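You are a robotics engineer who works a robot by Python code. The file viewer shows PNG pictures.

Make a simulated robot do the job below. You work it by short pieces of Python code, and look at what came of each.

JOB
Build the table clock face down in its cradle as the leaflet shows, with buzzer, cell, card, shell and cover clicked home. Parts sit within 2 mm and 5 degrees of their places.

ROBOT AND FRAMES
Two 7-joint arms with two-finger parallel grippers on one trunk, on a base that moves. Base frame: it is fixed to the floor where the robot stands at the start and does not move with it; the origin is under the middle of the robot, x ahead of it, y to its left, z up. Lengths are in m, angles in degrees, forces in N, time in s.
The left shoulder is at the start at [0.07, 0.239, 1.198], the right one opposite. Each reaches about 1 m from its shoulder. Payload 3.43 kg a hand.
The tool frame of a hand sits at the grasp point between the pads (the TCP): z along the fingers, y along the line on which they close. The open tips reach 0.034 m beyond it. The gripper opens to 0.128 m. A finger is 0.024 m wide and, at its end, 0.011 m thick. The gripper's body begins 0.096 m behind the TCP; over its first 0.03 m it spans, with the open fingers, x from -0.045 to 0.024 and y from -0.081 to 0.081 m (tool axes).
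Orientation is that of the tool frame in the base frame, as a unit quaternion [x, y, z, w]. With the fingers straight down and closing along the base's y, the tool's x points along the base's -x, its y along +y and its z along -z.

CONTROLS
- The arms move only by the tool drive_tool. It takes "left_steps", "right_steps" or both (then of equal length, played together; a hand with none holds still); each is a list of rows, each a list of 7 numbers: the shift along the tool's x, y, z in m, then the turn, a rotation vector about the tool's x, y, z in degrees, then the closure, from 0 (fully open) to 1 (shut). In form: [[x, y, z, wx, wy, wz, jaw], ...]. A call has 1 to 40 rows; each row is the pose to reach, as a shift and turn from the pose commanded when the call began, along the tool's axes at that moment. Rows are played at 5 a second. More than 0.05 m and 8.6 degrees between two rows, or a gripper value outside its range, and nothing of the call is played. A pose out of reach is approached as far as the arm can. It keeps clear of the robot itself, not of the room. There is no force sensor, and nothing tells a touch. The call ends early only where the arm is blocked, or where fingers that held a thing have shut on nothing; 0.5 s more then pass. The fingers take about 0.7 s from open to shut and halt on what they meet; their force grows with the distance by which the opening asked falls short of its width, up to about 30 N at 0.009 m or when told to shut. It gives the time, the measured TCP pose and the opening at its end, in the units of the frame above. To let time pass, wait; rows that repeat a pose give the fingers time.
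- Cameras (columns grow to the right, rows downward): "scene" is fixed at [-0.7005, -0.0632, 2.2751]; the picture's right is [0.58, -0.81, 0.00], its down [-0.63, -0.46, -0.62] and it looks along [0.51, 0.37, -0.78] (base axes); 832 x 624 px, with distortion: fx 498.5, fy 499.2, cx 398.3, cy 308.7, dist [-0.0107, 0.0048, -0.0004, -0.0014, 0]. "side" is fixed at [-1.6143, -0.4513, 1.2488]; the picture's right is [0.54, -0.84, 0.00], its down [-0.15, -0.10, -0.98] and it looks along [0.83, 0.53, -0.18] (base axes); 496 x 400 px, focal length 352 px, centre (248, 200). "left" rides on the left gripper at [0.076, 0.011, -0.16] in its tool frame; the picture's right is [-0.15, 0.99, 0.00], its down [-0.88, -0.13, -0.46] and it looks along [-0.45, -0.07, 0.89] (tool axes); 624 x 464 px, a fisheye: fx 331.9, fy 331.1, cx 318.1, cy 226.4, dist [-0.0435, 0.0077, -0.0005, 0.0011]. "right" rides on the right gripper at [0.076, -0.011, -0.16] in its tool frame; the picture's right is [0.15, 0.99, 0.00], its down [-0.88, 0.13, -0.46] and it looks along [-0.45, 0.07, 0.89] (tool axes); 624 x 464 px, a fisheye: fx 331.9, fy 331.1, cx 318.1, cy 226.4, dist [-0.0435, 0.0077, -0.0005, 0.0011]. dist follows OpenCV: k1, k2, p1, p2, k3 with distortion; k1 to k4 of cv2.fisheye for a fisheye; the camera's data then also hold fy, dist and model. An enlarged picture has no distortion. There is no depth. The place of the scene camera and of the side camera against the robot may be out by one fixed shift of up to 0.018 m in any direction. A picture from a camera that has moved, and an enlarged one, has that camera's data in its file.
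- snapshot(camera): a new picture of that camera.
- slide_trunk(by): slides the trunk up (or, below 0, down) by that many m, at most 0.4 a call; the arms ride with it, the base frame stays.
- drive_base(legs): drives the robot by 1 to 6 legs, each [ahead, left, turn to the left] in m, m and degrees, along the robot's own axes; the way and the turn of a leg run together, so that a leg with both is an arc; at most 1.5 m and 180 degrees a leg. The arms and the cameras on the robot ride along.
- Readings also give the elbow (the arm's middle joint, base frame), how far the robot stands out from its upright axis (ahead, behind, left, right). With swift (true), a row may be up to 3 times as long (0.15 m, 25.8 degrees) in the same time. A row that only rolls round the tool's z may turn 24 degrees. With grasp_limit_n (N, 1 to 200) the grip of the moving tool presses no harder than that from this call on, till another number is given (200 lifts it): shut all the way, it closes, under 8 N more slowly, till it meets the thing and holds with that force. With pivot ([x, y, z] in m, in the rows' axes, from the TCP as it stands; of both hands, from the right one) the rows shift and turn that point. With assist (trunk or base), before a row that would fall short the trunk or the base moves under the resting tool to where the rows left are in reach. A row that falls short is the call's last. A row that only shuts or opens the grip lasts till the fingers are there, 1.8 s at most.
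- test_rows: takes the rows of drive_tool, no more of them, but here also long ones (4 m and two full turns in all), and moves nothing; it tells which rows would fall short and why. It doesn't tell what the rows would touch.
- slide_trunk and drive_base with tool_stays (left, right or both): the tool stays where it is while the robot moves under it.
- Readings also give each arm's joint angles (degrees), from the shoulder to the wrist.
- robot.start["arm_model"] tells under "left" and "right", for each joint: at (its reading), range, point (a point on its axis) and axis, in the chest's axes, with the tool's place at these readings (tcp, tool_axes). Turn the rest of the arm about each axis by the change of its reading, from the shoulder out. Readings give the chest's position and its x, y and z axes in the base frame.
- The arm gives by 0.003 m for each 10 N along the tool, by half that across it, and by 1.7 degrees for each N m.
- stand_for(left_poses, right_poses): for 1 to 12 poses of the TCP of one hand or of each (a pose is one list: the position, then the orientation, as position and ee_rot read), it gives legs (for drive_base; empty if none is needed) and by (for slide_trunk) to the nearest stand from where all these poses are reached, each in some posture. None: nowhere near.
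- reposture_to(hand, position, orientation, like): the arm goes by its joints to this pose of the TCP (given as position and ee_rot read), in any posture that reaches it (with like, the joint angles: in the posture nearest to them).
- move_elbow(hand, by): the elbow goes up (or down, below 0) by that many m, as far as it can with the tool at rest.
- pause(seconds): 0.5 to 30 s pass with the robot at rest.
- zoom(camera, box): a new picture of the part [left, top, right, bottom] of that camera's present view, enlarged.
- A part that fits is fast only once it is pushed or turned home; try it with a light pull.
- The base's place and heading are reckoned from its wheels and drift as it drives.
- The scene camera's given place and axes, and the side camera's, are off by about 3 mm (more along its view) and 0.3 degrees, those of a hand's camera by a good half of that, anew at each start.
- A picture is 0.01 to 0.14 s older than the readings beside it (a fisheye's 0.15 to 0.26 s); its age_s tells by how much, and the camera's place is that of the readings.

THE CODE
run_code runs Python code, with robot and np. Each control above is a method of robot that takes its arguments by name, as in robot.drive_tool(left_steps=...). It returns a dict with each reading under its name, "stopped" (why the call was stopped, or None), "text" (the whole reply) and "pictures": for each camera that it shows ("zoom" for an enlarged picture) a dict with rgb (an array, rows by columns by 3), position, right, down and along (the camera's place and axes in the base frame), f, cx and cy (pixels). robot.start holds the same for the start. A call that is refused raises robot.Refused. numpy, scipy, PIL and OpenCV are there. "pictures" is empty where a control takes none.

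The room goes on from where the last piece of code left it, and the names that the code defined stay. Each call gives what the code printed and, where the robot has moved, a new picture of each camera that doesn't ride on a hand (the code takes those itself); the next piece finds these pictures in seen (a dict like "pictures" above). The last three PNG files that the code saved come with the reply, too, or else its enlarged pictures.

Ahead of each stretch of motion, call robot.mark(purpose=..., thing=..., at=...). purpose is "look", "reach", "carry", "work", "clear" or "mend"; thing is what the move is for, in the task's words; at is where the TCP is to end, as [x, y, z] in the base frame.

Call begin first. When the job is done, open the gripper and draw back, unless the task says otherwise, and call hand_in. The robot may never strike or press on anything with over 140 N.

Request:
begin()

```text
The code runs in /workdir/runs/start0.
time: 0.0
left_position: [0.7289, 0.1682, 1.0512]
left_ee_rot: [-0.001, 1.0, 0.001, -0.001]
left_gripper_width: 0.1279
left_joint angles: [95.0, 24.4, -84.1, 70.6, -88.5, 98.9, -133.4]
left_elbow: [0.4714, 0.3861, 1.2381]
right_position: [0.5073, -0.3256, 1.0742]
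right_ee_rot: [0.0, 1.0, 0.0, 0.0]
right_gripper_width: 0.128
right_joint angles: [94.9, 59.6, -77.2, 118.5, -79.6, 103.6, -119.6]
right_elbow: [0.3139, -0.5926, 1.2268]
trunk travel left (down, up): [-0.678, 0.262]
robot x, y, heading: [0.0061, -0.001, -0.3]
stands out: [0.785, 0.299, 0.464, 0.671]
chest position: [0.0048, -0.0001, 1.1977]
chest axes: [[1.0, 0.0, -0.0044], [0.0, 1.0, 0.0009], [0.0044, -0.0009, 1.0]]
at 0 s; pictures: scene, side
```

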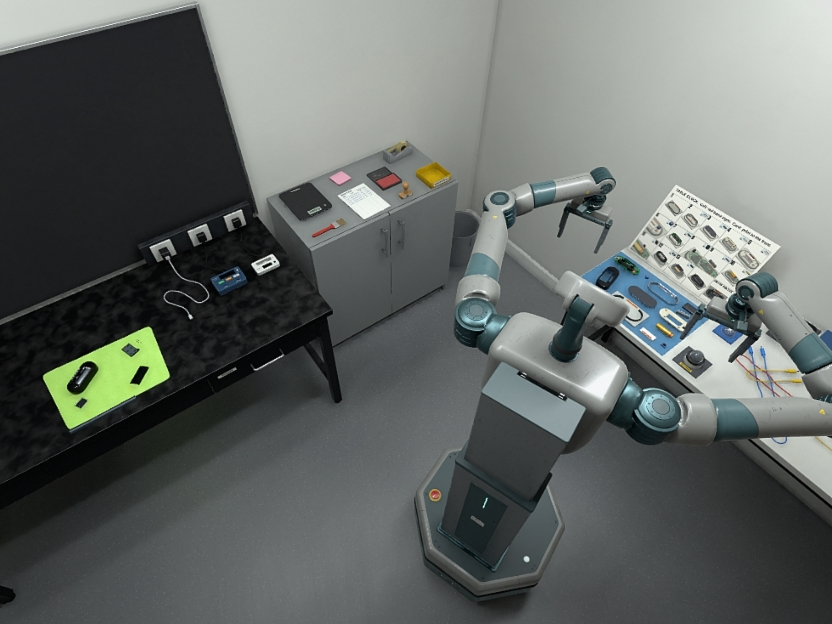

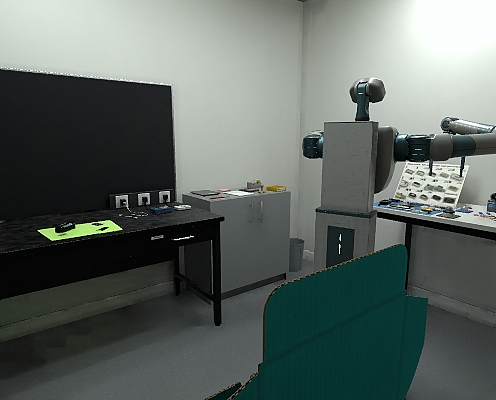

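```python
from PIL import Image
import cv2
def save(p,name):
    Image.fromarray(p['rgb'] if isinstance(p,dict) else p).save(name)
z=robot.zoom(camera='scene',box=[620,175,790,305]); save(z['pictures']['zoom'],'a.png')
z=robot.zoom(camera='scene',box=[570,240,750,380]); save(z['pictures']['zoom'],'b.png')
L=robot.snapshot(camera='left'); save(L['pictures']['left'],'l.png')
print(L['text'])
print(robot.start.keys()); print(robot.start['arm_model'])
print({k:v for k,v in z['pictures']['zoom'].items() if k!='rgb'}, z['pictures']['zoom']['rgb'].shape)
```

```text
taken
dict_keys(['stopped', 'text', 'time', 'left_position', 'left_ee_rot', 'left_gripper_width', 'left_joint angles', 'left_elbow', 'right_position', 'right_ee_rot', 'right_gripper_width', 'right_joint angles', 'right_elbow', 'trunk travel left (down, up)', 'robot x, y, heading', 'stands out', 'chest position', 'chest axes', 'pictures', 'arm_model'])
{'left': {'at': [95.0, 24.41, -84.08, 70.59, -88.47, 98.91, -133.41], 'range': [[-66.0, 170.0], [-23.0, 147.0], [-147.0, 147.0], [2.0, 144.0], [-164.0, 164.0], [-115.0, 115.0], [-172.0, 172.0]], 'point': [[0.0647, 0.1643, 0.0005], [0.0647, 0.2405, 0.0004], [0.1813, 0.2936, 0.0111], [0.4662, 0.3879, 0.0406], [0.5629, 0.3333, 0.059], [0.7182, 0.1692, 0.0957], [0.7186, 0.1692, 0.0407]], 'axis': [[0.0, -1.0, 0.0009], [-0.0916, 0.0009, 0.9958], [-0.9068, -0.4133, -0.083], [0.1335, -0.0948, -0.9865], [-0.6785, 0.7168, -0.1607], [0.7257, 0.688, 0.0051], [-0.0078, 0.0008, 1.0]], 'slides': [False, False, False, False, False, False, False], 'tcp': [0.72, 0.169, -0.1403], 'tool_axes': [[-1.0, -0.0012, -0.0078], [-0.0012, 1.0, -0.0008], [0.0078, -0.0008, -1.0]]}, 'right': {'at': [94.95, 59.63, -77.19, 118.51, -79.59, 103.63, -119.6], 'range': [[-66.0, 170.0], [-23.0, 147.0], [-147.0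, 147.0], [2.0, 144.0], [-164.0, 164.0], [-115.0, 115.0], [-172.0, 172.0]], 'point': [[0.0647, -0.1623, 0.0008], [0.0647, -0.2384, 0.0009], [0.1294, -0.3493, 0.0068], [0.3071, -0.5919, 0.0305], [0.3858, -0.5179, 0.0621], [0.4953, -0.3245, 0.1167], [0.4957, -0.3246, 0.0617]], 'axis': [[0.0, -1.0, 0.0009], [0.0907, -0.0009, -0.9959], [0.5035, -0.8628, 0.0466], [-0.2789, -0.1113, 0.9538], [0.4783, 0.8452, 0.2385], [-0.8694, 0.4941, -0.0072], [0.0077, -0.0009, -1.0]], 'slides': [False, False, False, False, False, False, False], 'tcp': [0.4971, -0.3247, -0.1193], 'tool_axes': [[-1.0, 0.0001, -0.0077], [0.0001, 1.0, -0.0009], [0.0077, -0.0009, -1.0]]}}
{'position': array([-0.7005, -0.0632,  2.2751]), 'right': array([ 0.5849, -0.8111,  0.    ]), 'down': array([-0.6334, -0.4567, -0.6247]), 'along': array([ 0.5067,  0.3654, -0.7809]), 'f': 2222.6, 'cx': -757.7, 'cy': 307.0, 'age_s': 0.052} (627, 832, 3)
at 0 s; pictures: a.png, b.png, l.png
```

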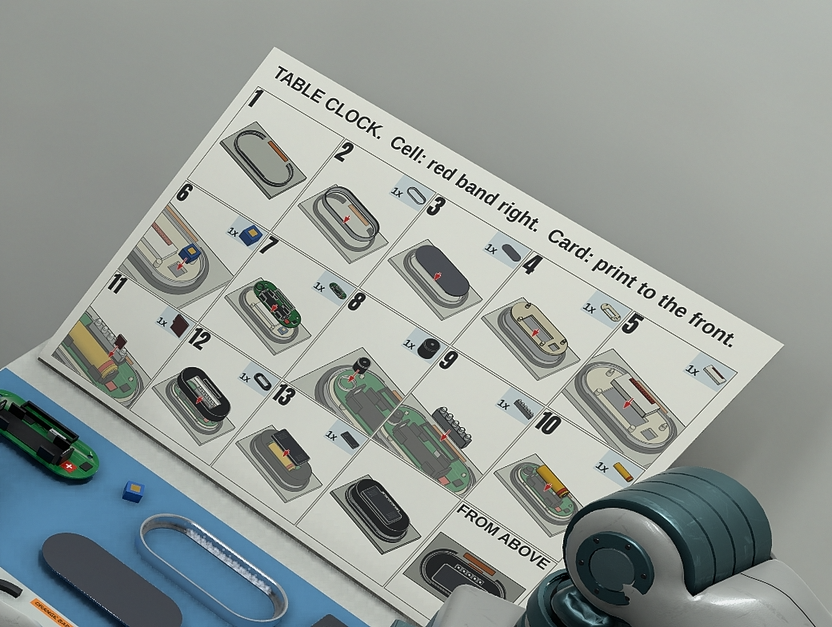

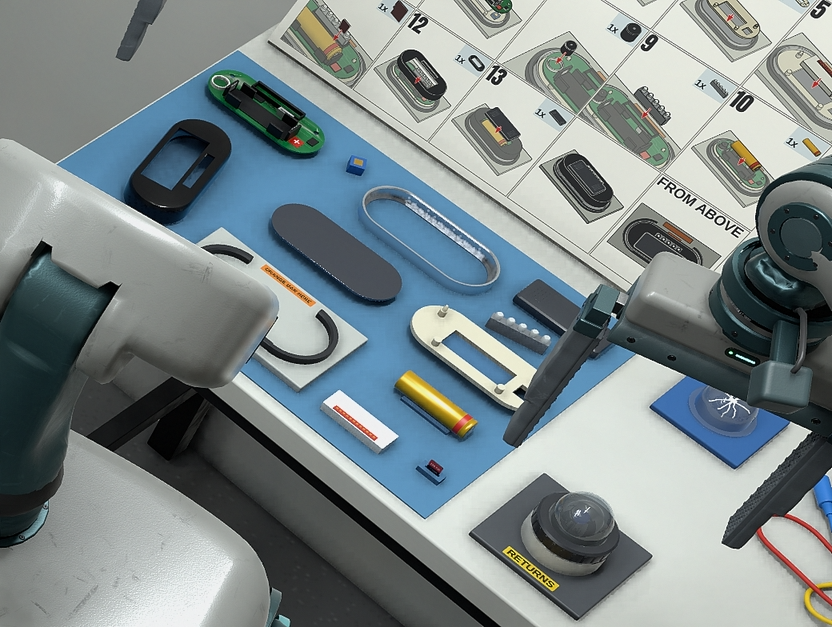

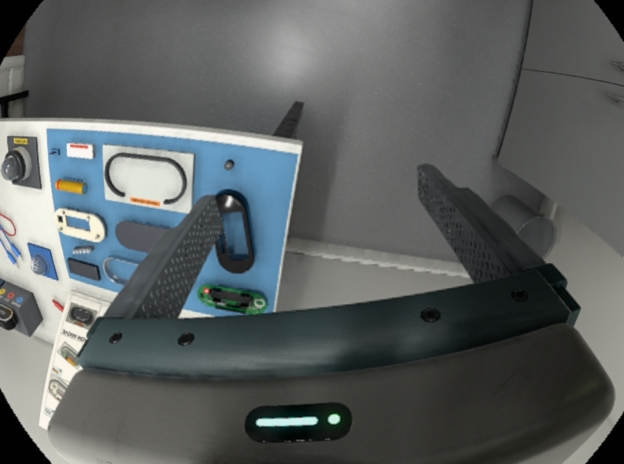

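```python
def zm(cam,box,name=None):
    z=robot.zoom(camera=cam,box=box)['pictures']['zoom']
    if name: save(z,name)
    return z
z1=zm('scene',[625,180,725,260],'a.png')
z2=zm('scene',[690,205,790,285],'b.png')
z3=zm('scene',[625,225,745,305],'c.png')
R=robot.snapshot(camera='right')['pictures']['right']; print(R.keys(), z1['f'],z2['f'])
```

```text
dict_keys(['position', 'right', 'down', 'along', 'f', 'cx', 'cy', 'fy', 'dist', 'model', 'age_s', 'rgb']) 3885.9 3885.9
at 0 s; pictures: a.png, b.png, c.png
```

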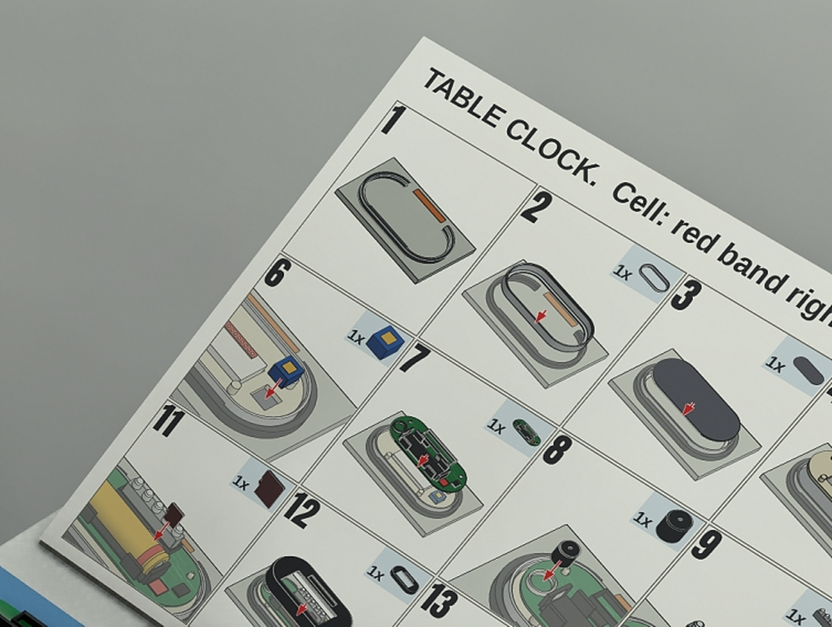

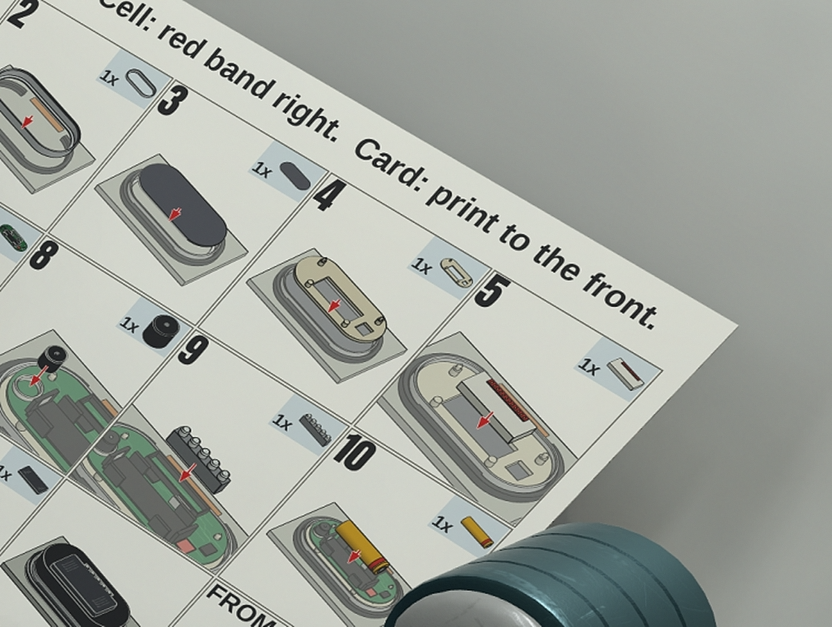

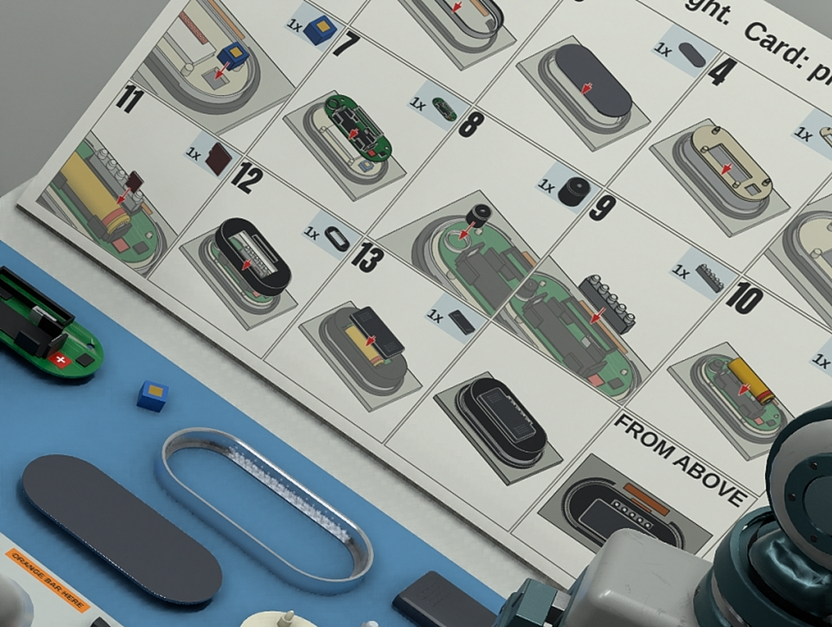

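```python
save(R,'r.png')
z1=zm('left',[40,120,200,300],'a.png')
z2=zm('left',[150,130,310,330],'b.png')
print({k:v for k,v in z1.items() if k!='rgb'},z1['rgb'].shape)
print({k:v for k,v in R.items() if k!='rgb'})
```

```text
{'position': array([0.6549, 0.1792, 1.2114]), 'right': array([ 1.448e-01,  9.895e-01, -3.000e-04]), 'down': array([ 0.8812, -0.1287,  0.455 ]), 'along': array([ 0.4501, -0.0661, -0.8905]), 'f': 718.8, 'cx': 892.9, 'cy': 368.7, 'age_s': 0.207} (624, 624, 3)
{'position': array([ 0.4298, -0.3374,  1.2318]), 'right': array([-1.460e-01,  9.892e-01,  7.000e-04]), 'down': array([0.8804, 0.1296, 0.4562]), 'along': array([ 0.4511,  0.0672, -0.8899]), 'f': 331.9, 'cx': 318.1, 'cy': 226.4, 'fy': 331.1, 'dist': array([-0.0435,  0.0077, -0.0005,  0.0011]), 'model': 'fisheye', 'age_s': 0.2}
at 0 s; pictures: r.png, a.png, b.png
```

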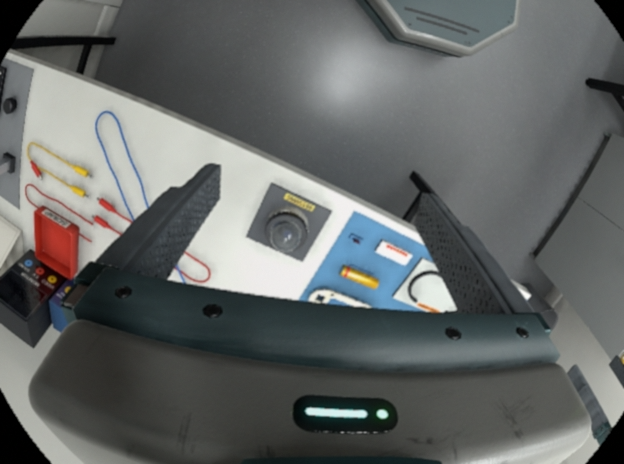

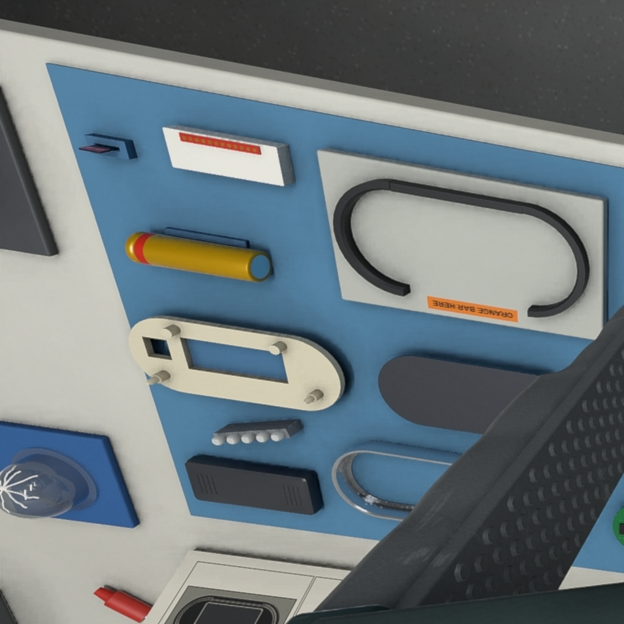

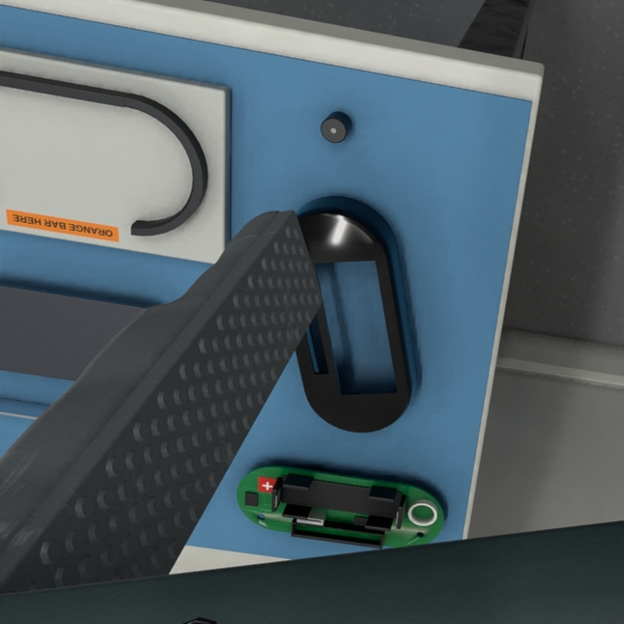

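```python
from scipy.spatial.transform import Rotation as Rot
def camR(p):
    M=np.array([p['right'],p['down'],p['along']],float).T
    u,s,vt=np.linalg.svd(M); return u@vt
def proj(p,P):
    P=np.atleast_2d(np.asarray(P,float)); c=(P-np.array(p['position']))@camR(p)
    fx=p['f']; fy=p.get('fy',fx)
    x=c[:,0]/c[:,2]; y=c[:,1]/c[:,2]
    if p.get('model')=='fisheye':
        r=np.hypot(c[:,0],c[:,1]); th=np.arctan2(r,c[:,2]); k=p['dist']
        td=th*(1+k[0]*th**2+k[1]*th**4+k[2]*th**6+k[3]*th**8)
        x=c[:,0]/np.maximum(r,1e-12)*td; y=c[:,1]/np.maximum(r,1e-12)*td
    elif p.get('dist') is not None:
        k1,k2,p1,p2,k3=p['dist']; r2=x*x+y*y; g=1+k1*r2+k2*r2**2+k3*r2**3
        x,y=x*g+2*p1*x*y+p2*(r2+2*x*x), y*g+p1*(r2+2*y*y)+2*p2*x*y
    return np.c_[fx*x+p['cx'],fy*y+p['cy']]
def ray(p,uv):
    fx=p['f']; fy=p.get('fy',fx); K=np.array([[fx,0,p['cx']],[0,fy,p['cy']],[0,0,1.]])
    pt=np.array(uv,float).reshape(1,1,2)
    if p.get('model')=='fisheye': n=cv2.fisheye.undistortPoints(pt,K,np.array(p['dist'],float)).ravel()
    elif p.get('dist') is not None: n=cv2.undistortPoints(pt,K,np.array(p['dist'],float)).ravel()
    else: n=np.array([(uv[0]-p['cx'])/fx,(uv[1]-p['cy'])/fy])
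    d=camR(p)@np.array([n[0],n[1],1.]); return np.array(p['position'],float),d/np.linalg.norm(d)
def onz(p,uv,z):
    o,d=ray(p,uv); return o+d*(z-o[2])/d[2]
def tri(*obs):
    A=np.zeros((3,3));b=np.zeros(3);rs=[]
    for p,uv in obs:
        o,d=ray(p,uv); M=np.eye(3)-np.outer(d,d); A+=M;b+=M@o; rs.append((M,o))
    P=np.linalg.solve(A,b); return P,[round(float(np.linalg.norm(M@(P-o))*1000),2) for M,o in rs]
np.set_printoptions(precision=4,suppress=True,linewidth=150)
L1,L2=z1,z2
R1=zm('right',[310,190,460,330],'a.png')
S1=zm('scene',[620,290,720,365],'b.png')
S2=zm('scene',[590,245,690,320],'c.png')
```

```text
at 0 s; pictures: a.png, b.png, c.png
```

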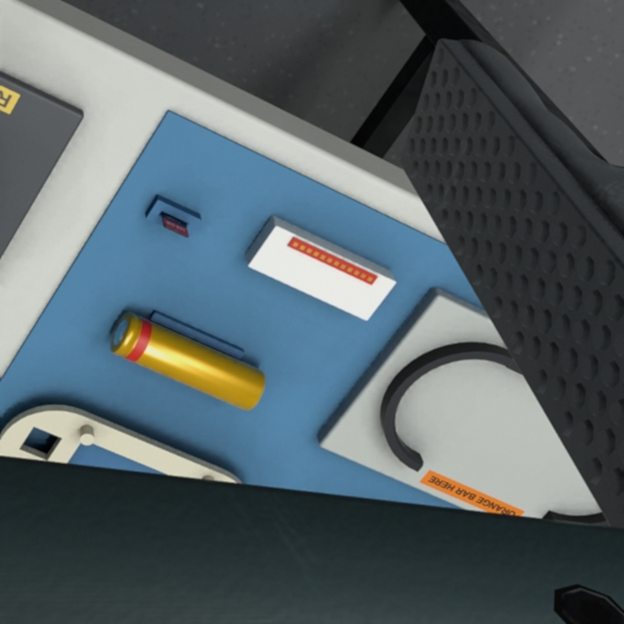

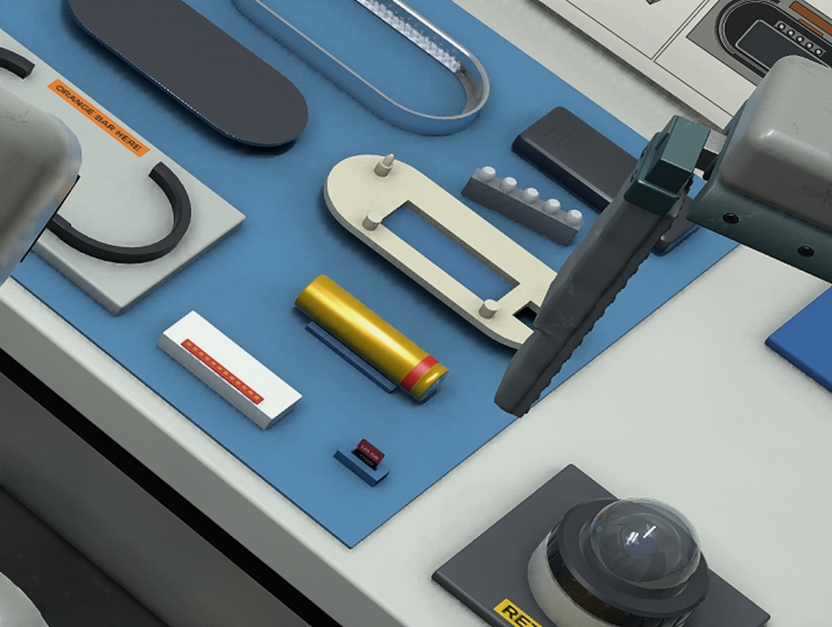

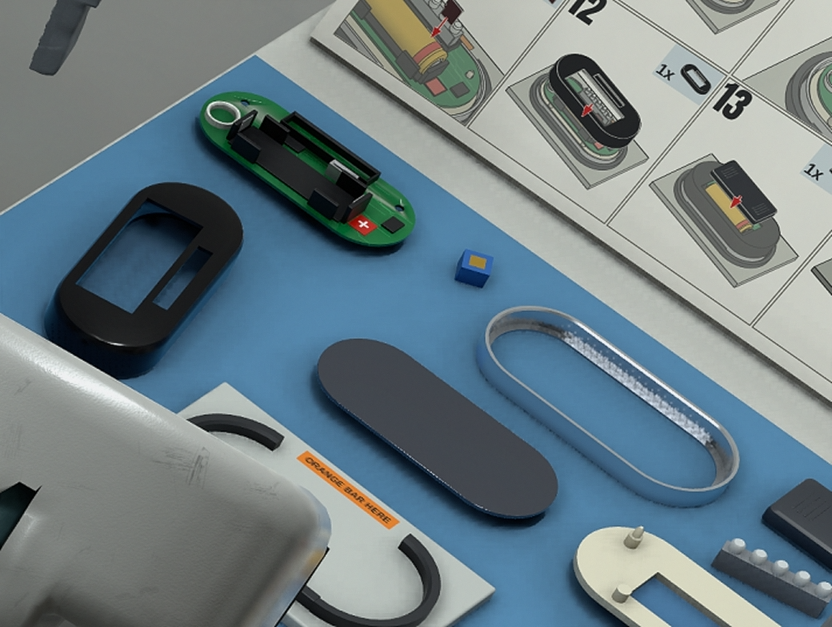

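```python
pts={'mat':[(47,63),(169,110),(350,547)],
'disp_fr':[(171,167),(248,264),(301,395)], 'disp_fl':[(284,185),(367,320),(194,311)],
'disp_nr':[(162,126),(276,221),(266,420)],'disp_nl':[(277,147),(396,283),(157,336)],
'cr_fr':[(341,298),(320,444),(246,217)],
'or_fr':[(427,308),(420,483),(150,149)],'or_nr':[(428,296),(429,470),(139,157)],
}
for k,v in pts.items():
    a=tri((L1,v[0]),(R1,v[1])); b=tri((L1,v[0]),(R1,v[1]),(S1,v[2]))
    o,d=ray(S1,v[2]); e=(a[0]-o); e=e-d*(e@d)
    print(k,a,b,e)
```

```text
mat (array([ 0.6167, -0.2583,  0.8061]), [3.17, 3.17]) (array([ 0.6175, -0.2561,  0.8092]), [2.34, 5.15, 3.5]) [-0.0043 -0.0042 -0.0034]
disp_fr (array([ 0.6741, -0.2162,  0.8157]), [3.62, 3.62]) (array([ 0.6749, -0.2135,  0.8188]), [2.66, 5.92, 4.29]) [-0.0046 -0.0054 -0.0038]
disp_fl (array([ 0.6926, -0.1621,  0.815 ]), [2.88, 2.88]) (array([ 0.6934, -0.16  ,  0.8179]), [1.8, 5.11, 3.98]) [-0.0044 -0.0042 -0.0039]
disp_nr (array([ 0.6539, -0.2095,  0.8145]), [3.54, 3.54]) (array([ 0.6547, -0.2064,  0.8174]), [2.98, 5.82, 4.52]) [-0.0042 -0.0066 -0.0033]
disp_nl (array([ 0.6735, -0.1554,  0.815 ]), [2.64, 2.64]) (array([ 0.674 , -0.1528,  0.8166]), [2.79, 4.16, 3.74]) [-0.0024 -0.006  -0.0019]
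cr_fr (array([ 0.7591, -0.1642,  0.8137]), [3.3, 3.3]) (array([ 0.7598, -0.1619,  0.8167]), [2.09, 5.73, 4.54]) [-0.0046 -0.0049 -0.0043]
or_fr (array([ 0.7724, -0.116 ,  0.8151]), [2.96, 2.96]) (array([ 0.7729, -0.1138,  0.8177]), [2.17, 5.16, 4.34]) [-0.0039 -0.0051 -0.0038]
or_nr (array([ 0.7658, -0.1134,  0.8135]), [2.84, 2.84]) (array([ 0.7665, -0.1112,  0.8163]), [1.91, 5.2, 4.45]) [-0.0042 -0.005  -0.0041]
at 0 s; pictures: none, as the robot has not moved
```

```python
S0=robot.snapshot(camera='scene')['pictures']['scene']
ZA=zm('scene',[620,175,790,305])
# leaflet plane from corners in ZA
tl,tr_,bl=(275,47),(783,345),(39,357)
Pbl=onz(ZA,bl,0.815)
th=np.radians(-20); V=np.array([np.cos(th),np.sin(th),0]); U=np.array([np.sin(th),-np.cos(th),0]); Z=np.array([0,0,1.])
o,d=ray(ZA,tl); Ptl=o+d*((Pbl-o)@U)/(d@U)
Ptr=onz(ZA,tr_,Ptl[2])
print(Pbl,Ptl,Ptr,np.linalg.norm(Ptl-Pbl),np.linalg.norm(Ptr-Ptl), np.degrees(np.arctan2(*(Ptr-Ptl)[[1,0]])))
def warp(p,O,ex,ey,w,h):
    jj,ii=np.meshgrid(np.arange(w),np.arange(h))
    P=O+jj.reshape(-1,1)*ex+ii.reshape(-1,1)*ey
    uv=proj(p,P).astype(np.float32)
    return cv2.remap(p['rgb'],uv[:,0].reshape(h,w),uv[:,1].reshape(h,w),cv2.INTER_CUBIC)
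ex=(Ptr-Ptl); ey=(Pbl-Ptl)
def panel(i,j):
    O=Ptl+ex*(j/5)+ey*(0.1+0.9*i/3)
    cs=proj(S0,[O,O+ex/5,O+ey*.3,O+ex/5+ey*.3]); c=cs.mean(0)
    z=zm('scene',[int(c[0]-40),int(c[1]-30),int(c[0]+40),int(c[1]+30)])
    return warp(z,O,ex/5/520,ey*.3/470,520,470)
pan=[panel(i,j) for i in range(3) for j in range(5)]
save(np.vstack([np.hstack(pan[0:3]),np.hstack(pan[3:6])]),'a.png')
save(np.vstack([np.hstack(pan[6:9]),np.hstack(pan[9:12])]),'b.png')
save(np.hstack(pan[12:15]),'c.png')
```

```text
[1.0637 0.0312 0.815 ] [ 1.193  -0.0159  1.0831] [ 1.0602 -0.4099  1.0831] 0.30136587427769573 0.41578491490603814 -108.63638085699876
at 0 s; pictures: a.png, b.png, c.png
```

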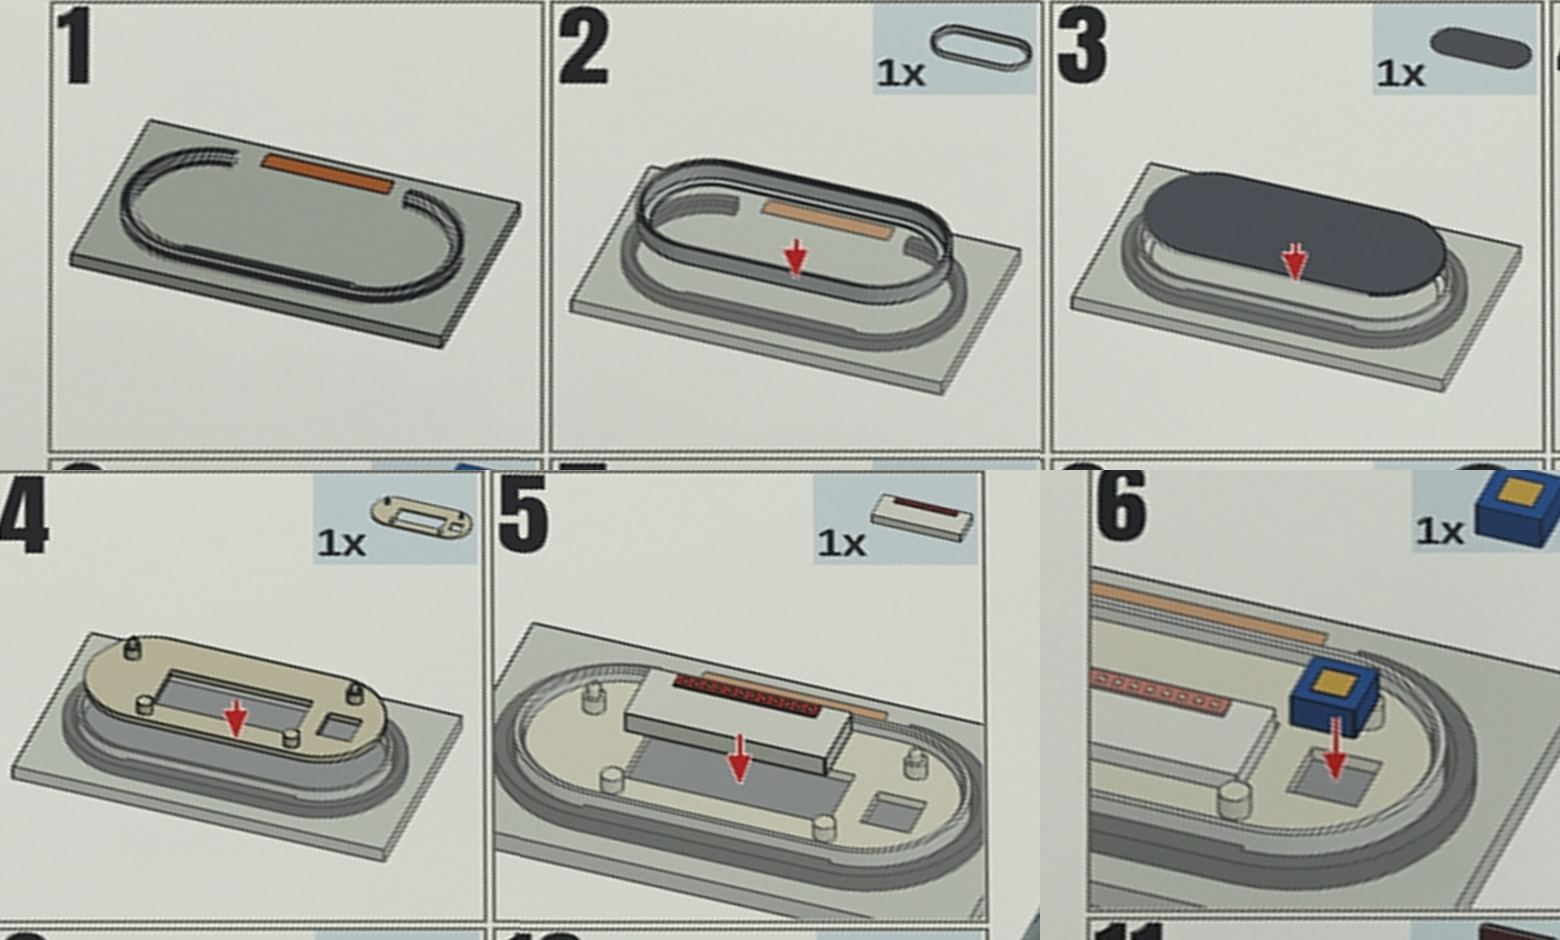

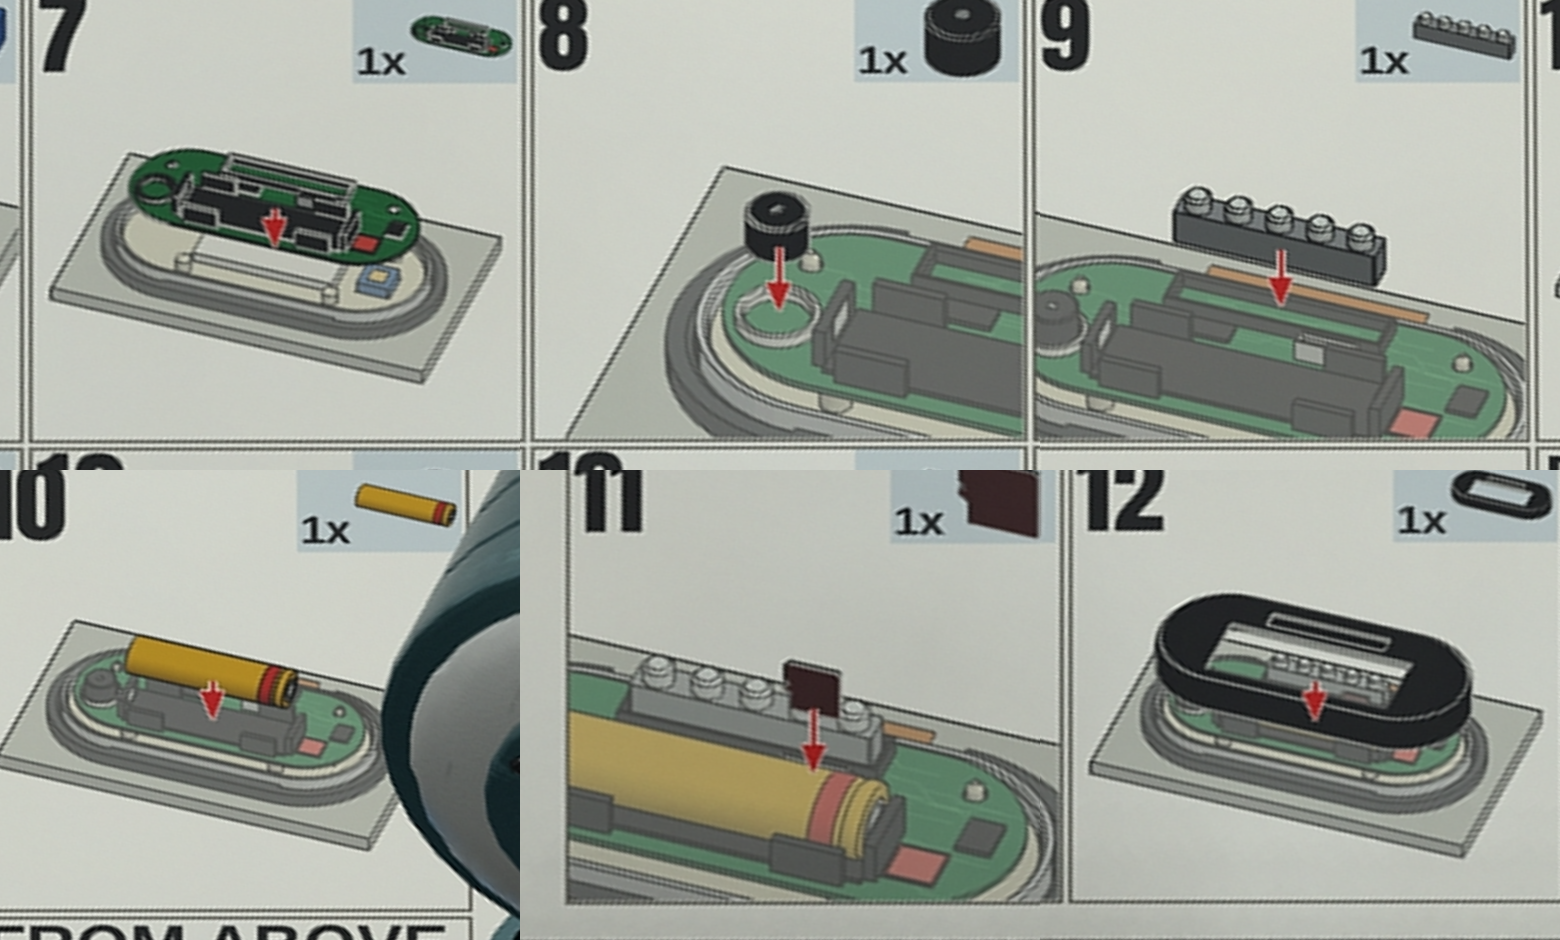

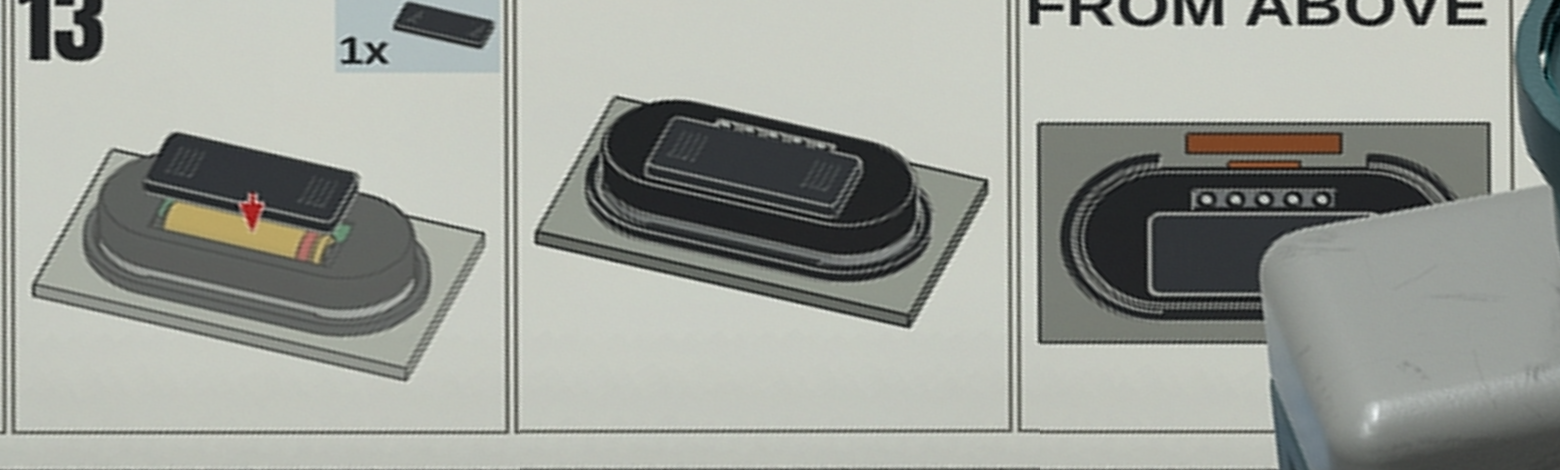

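```python
ZB=zm('scene',[580,245,730,365])
LB=zm('left',[40,110,310,330])
th=np.radians(-19.5); V=np.array([np.cos(th),np.sin(th),0]); U=np.array([np.sin(th),-np.cos(th),0])
C0=np.array([0.75,-0.07,0])
def ortho(p,C,z,ur,vr,s,grid=0.02,U_=None,V_=None):
    U_=U if U_ is None else U_; V_=V if V_ is None else V_
    w=int(round((ur[1]-ur[0])*s));h=int(round((vr[1]-vr[0])*s))
    O=np.array([C[0],C[1],z])+U_*ur[0]+V_*vr[1]
    im=warp(p,O,U_/s,-V_/s,w,h).copy()
    if grid:
        for u in np.arange(np.ceil(ur[0]/grid-1e-6),np.floor(ur[1]/grid)+1)*grid:
            x=int(round((u-ur[0])*s)); cv2.putText(im,'%d'%round(u*1000),(x-8,12),0,0.4,(255,255,0),1)
            for v in np.arange(np.ceil(vr[0]/grid-1e-6),np.floor(vr[1]/grid)+1)*grid:
                y=int(round((vr[1]-v)*s)); cv2.drawMarker(im,(x,y),(255,0,255),0,5,1); cv2.putText(im,'%d'%round(v*1000),(2,y+4),0,0.4,(255,255,0),1)
    return im
ZBc=dict(ZB); ZBc['position']=ZB['position']+np.array([-.004,-.005,-.004])
save(ortho(ZBc,C0,0.815,(-.26,.26),(-.1,.28),2500),'a.png')
save(ortho(LB,C0,0.815,(-.26,.26),(-.1,.28),2500),'b.png')
SD=zm('side',[370,150,496,300],'c.png')
```

```text
at 0 s; pictures: a.png, b.png, c.png
```

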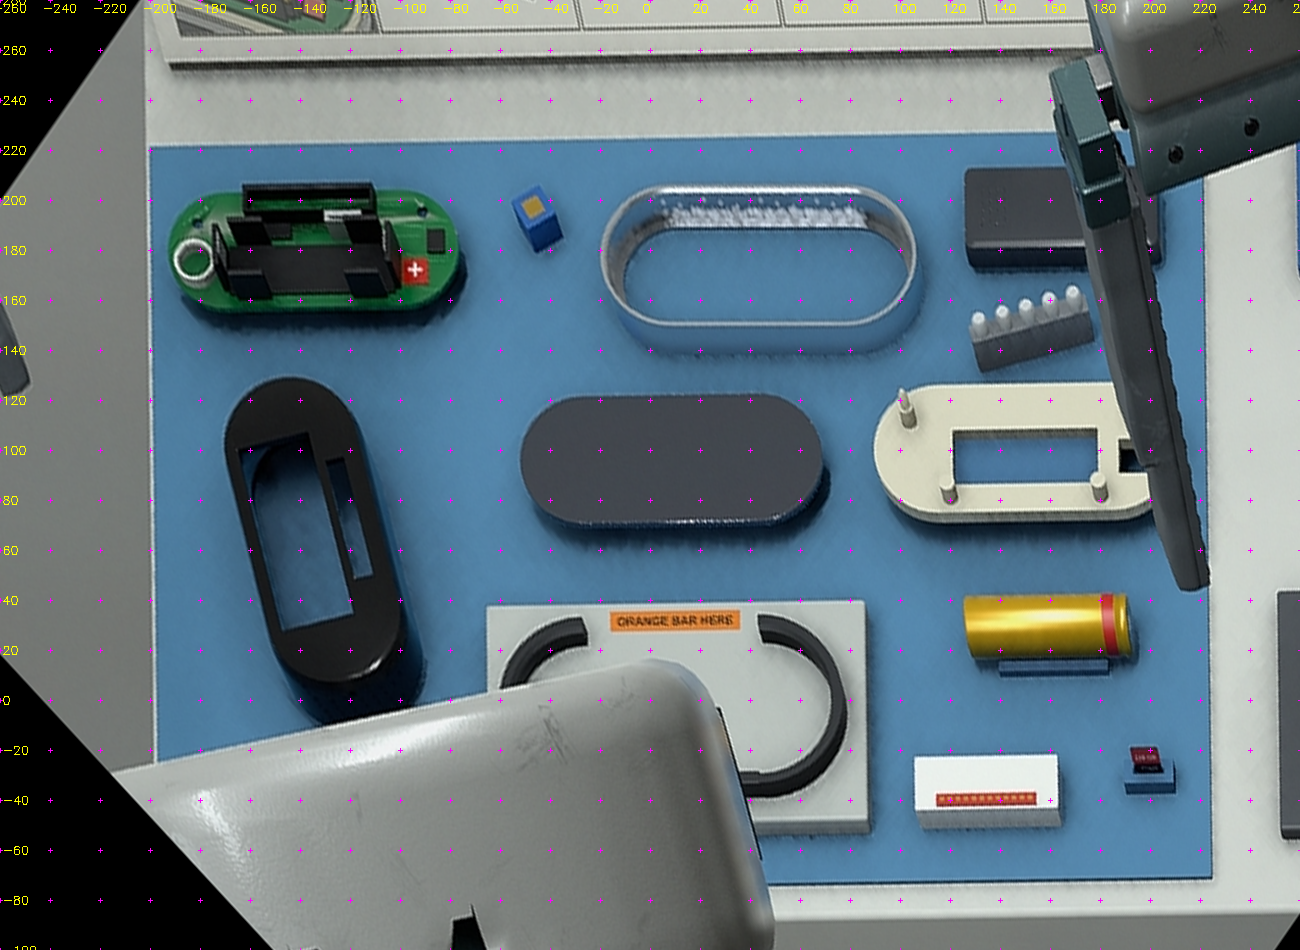

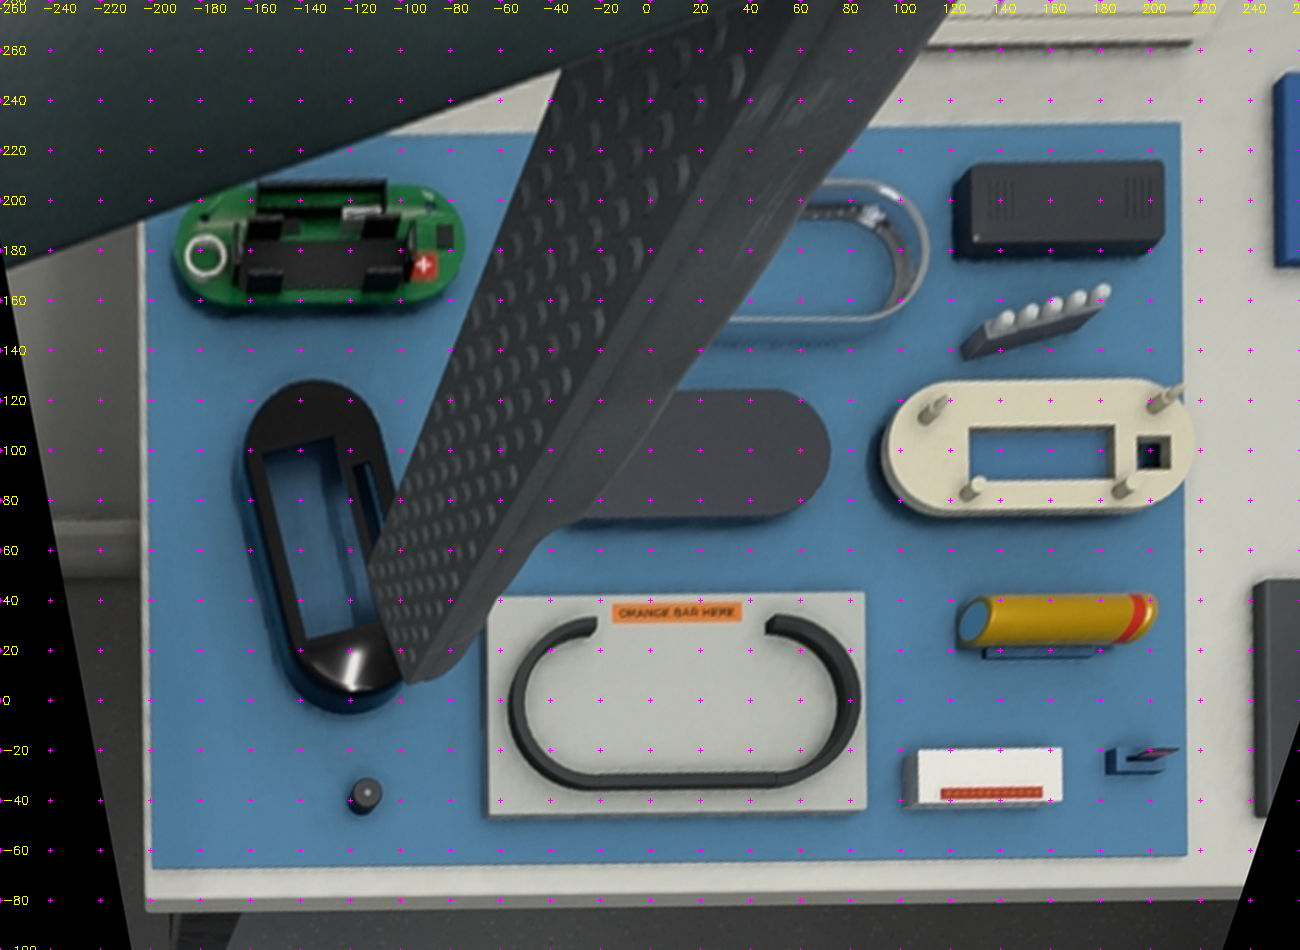

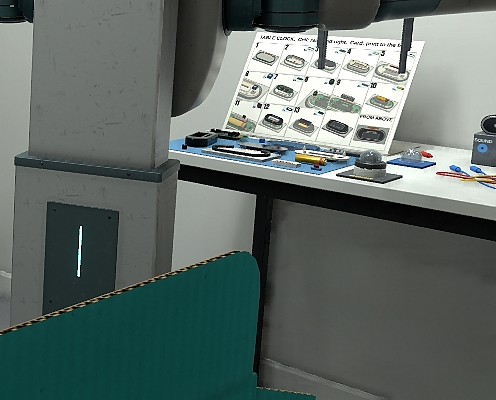

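```python
from scipy.optimize import least_squares
AM=robot.start['arm_model']
def fk(h,q,allp=False):
    m=AM[h]; Rm=np.eye(3); t=np.zeros(3); P=[]
    for i in range(7):
        p=np.array(m['point'][i]); a=np.array(m['axis'][i]); a=a/np.linalg.norm(a)
        P.append(Rm@p+t)
        Ri=Rot.from_rotvec(a*np.radians(q[i]-m['at'][i])).as_matrix()
        t=t+Rm@(p-Ri@p); Rm=Rm@Ri
    out=(Rm@np.array(m['tcp'])+t, Rm@np.array(m['tool_axes']).T)
    return out+(P,) if allp else out
def ik(h,p,Rm,q0):
    rg=np.array(AM[h]['range'],float); q0=np.array(q0,float)
    f=lambda q:np.r_[(fk(h,q)[0]-p)*100,Rot.from_matrix(fk(h,q)[1]@Rm.T).as_rotvec()*30,(q-q0)*np.array([1,1,1,1,1,1,.1])*0.002]
    s=least_squares(f,np.clip(q0,rg[:,0]+2,rg[:,1]-2),bounds=(rg[:,0]+1,rg[:,1]-1)); return s.x.round(0),round(float(np.linalg.norm(s.fun[:6])),3)
def Rdown(az):  # tool x at azimuth az (deg), fingers straight down
    a=np.radians(az); x=np.array([np.cos(a),np.sin(a),0]); z=np.array([0,0,-1.]); return np.c_[x,np.cross(z,x),z]
ub,vb=-0.10,-0.46
def chest(u,v,z): return np.array([v-vb,-(u-ub),z-1.198])
for n,(u,v,az) in dict(cradle=(.01,0,90),bezel=(.045,.17,90),frame=(.15,.1,90),disp=(.135,-.03,-90),pcb=(-.135,.18,90),buz=(-.114,-.04,90),shell=(-.135,.06,14),card=(.195,-.027,90),cover=(.165,.195,90)).items():
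    print(n,ik('right',chest(u,v,.845),Rdown(az),[90,35,-80,90,-80,95,45-az]))
for azv in (0,15,30):
    a=np.radians(azv); el=np.radians(8)
    zt=np.array([np.sin(a)*np.cos(el),-np.cos(a)*np.cos(el),-np.sin(el)]); xt=Z-zt*zt[2]; xt/=np.linalg.norm(xt)
    Rm=np.c_[xt,np.cross(zt,xt),zt]
    p=chest(.01-.25*np.cos(a),-.25*np.sin(a),.86)
    for q0 in ([60,10,-20,70,-70,90,-100],[60,30,-60,70,0,70,-90],[60,30,-60,70,0,70,90]):
        q,e=ik('left',p,Rm,q0); print(azv,q,e,fk('left',q,True)[2][3])
print({k:v for k,v in robot.start.items() if k in('left_position','left_ee_rot','right_ee_rot')})
```

```text
cradle (array([  75.,   33.,  -93.,  123., -106.,   88.,    0.]), 0.001)
bezel (array([  78.,   30.,  -91.,   91., -100.,   84.,  -28.]), 0.0)
frame (array([  76.,   47.,  -90.,  108., -102.,   84.,  -28.]), 0.0)
disp (array([  73.,   53.,  -91.,  131., -107.,   86.,  170.]), 0.001)
pcb (array([ 80.,   8., -92.,  75., -99.,  84., -22.]), 0.0)
buz (array([  76.,   15.,  -95.,  119., -106.,   89.,   15.]), 0.0)
shell (array([  78.,   13.,  -93.,  100., -102.,   86.,   75.]), 0.0)
card (array([  73.,   61.,  -91.,  130., -107.,   83.,  -20.]), 0.001)
cover (array([ 78.,  40., -89.,  87., -99.,  83., -42.]), 0.0)
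0 [  5.  25.  -4. 106. -74.  83. -70.] 0.001 [ 0.1328  0.4191 -0.3843]
0 [  44.   60.  -79.  106.  -19.   40. -113.] 0.001 [ 0.238   0.5952 -0.1689]
0 [  87.   48. -146.  115.   59.   41.  171.] 5.948 [ 0.3633  0.5465 -0.0413]
15 [-12.  14.   9. 124. -87.  79. -64.] 0.001 [ 0.0119  0.3487 -0.4119]
15 [  31.   67.  -78.  124.    2.   17. -139.] 0.001 [ 0.1726  0.6221 -0.1647]
15 [  72.   62. -129.  124.   56.   28.  171.] 0.003 [ 0.2714  0.6067 -0.0876]
30 [-27.  -1.  15. 138. -98.  76. -66.] 0.001 [-0.0999  0.2411 -0.3964]
30 [ -10.   58.  -44.  137.   -4.   -3. -146.] 0.002 [ 0.0462  0.5915 -0.2466]
30 [  38.   65. -104.  138.   98.   28.  116.] 0.003 [ 0.1884  0.6151 -0.1696]
{'left_position': [0.7289, 0.1682, 1.0512], 'left_ee_rot': [-0.001, 1.0, 0.001, -0.001], 'right_ee_rot': [0.0, 1.0, 0.0, 0.0]}
at 0 s; pictures: none, as the robot has not moved
```

```python
SD1=zm('side',[374,180,456,240],'a.png')
SD2=zm('side',[415,135,480,185],'b.png')
SF=zm('scene',[545,195,625,260],'c.png')
```

```text
at 0 s; pictures: a.png, b.png, c.png
```

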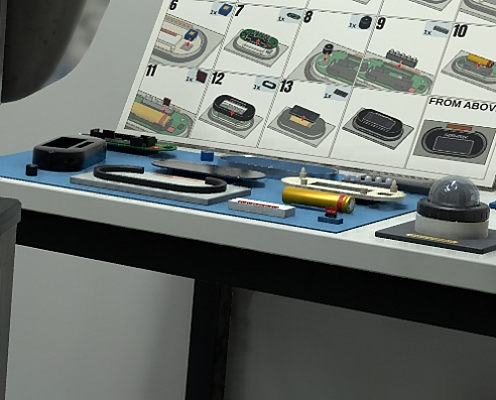

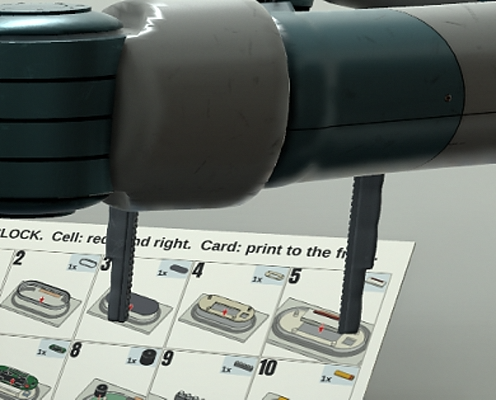

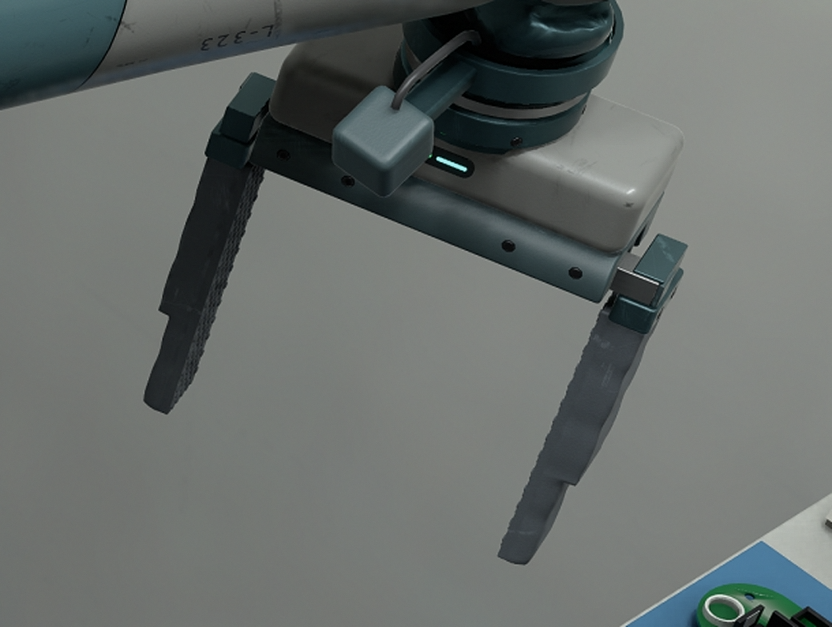

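```python
th=np.radians(-19.0); V=np.array([np.cos(th),np.sin(th),0]); U=np.array([np.sin(th),-np.cos(th),0])
robot.mark(purpose='reach',thing='bezel ring',at=[0.895,-0.168,0.95])
st=robot.drive_base(legs=[[0.2707,0.2478,-18.7]])
print(st['text'])
Rs=robot.snapshot(camera='right')['pictures']['right']; Ls=robot.snapshot(camera='left')['pictures']['left']
save(np.hstack([Ls['rgb'],Rs['rgb']]),'a.png')
print({k:v for k,v in Rs.items() if k!='rgb'});print({k:v for k,v in Ls.items() if k!='rgb'})
```

```text
time: 2.8
left_position: [1.0529, 0.1213, 1.0497]
left_ee_rot: [0.165, 0.986, 0.001, -0.001]
left_gripper_width: 0.1279
left_joint angles: [95.0, 24.3, -84.1, 70.4, -88.5, 99.0, -133.5]
left_elbow: [0.8792, 0.4118, 1.2382]
right_position: [0.6815, -0.2717, 1.0728]
right_ee_rot: [0.165, 0.986, 0.0, -0.001]
right_gripper_width: 0.128
right_joint angles: [94.9, 59.6, -77.2, 118.4, -79.6, 103.6, -119.7]
right_elbow: [0.41, -0.4626, 1.2255]
trunk travel left (down, up): [-0.678, 0.262]
robot x, y, heading: [0.3109, 0.201, -19.0]
stands out: [0.786, 0.299, 0.464, 0.671]
chest position: [0.3133, 0.1984, 1.1987]
chest axes: [[0.9453, -0.3261, -0.005], [0.3261, 0.9453, 0.0005], [0.0045, -0.0021, 1.0]]
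{'position': array([ 0.6073, -0.2586,  1.2312]), 'right': array([0.1849, 0.9828, 0.0017]), 'down': array([ 0.8761, -0.1656,  0.4528]), 'along': array([ 0.4452, -0.0823, -0.8916]), 'f': 331.9, 'cx': 318.1, 'cy': 226.4, 'fy': 331.1, 'dist': array([-0.0435,  0.0077, -0.0005,  0.0011]), 'model': 'fisheye', 'age_s': 0.188}
{'position': array([0.9867, 0.1573, 1.2104]), 'right': array([0.4588, 0.8886, 0.0019]), 'down': array([ 0.7922, -0.41  ,  0.4521]), 'along': array([ 0.4024, -0.2058, -0.892 ]), 'f': 331.9, 'cx': 318.1, 'cy': 226.4, 'fy': 331.1, 'dist': array([-0.0435,  0.0077, -0.0005,  0.0011]), 'model': 'fisheye', 'age_s': 0.195}
at 3 s; pictures: scene, side, a.png
```

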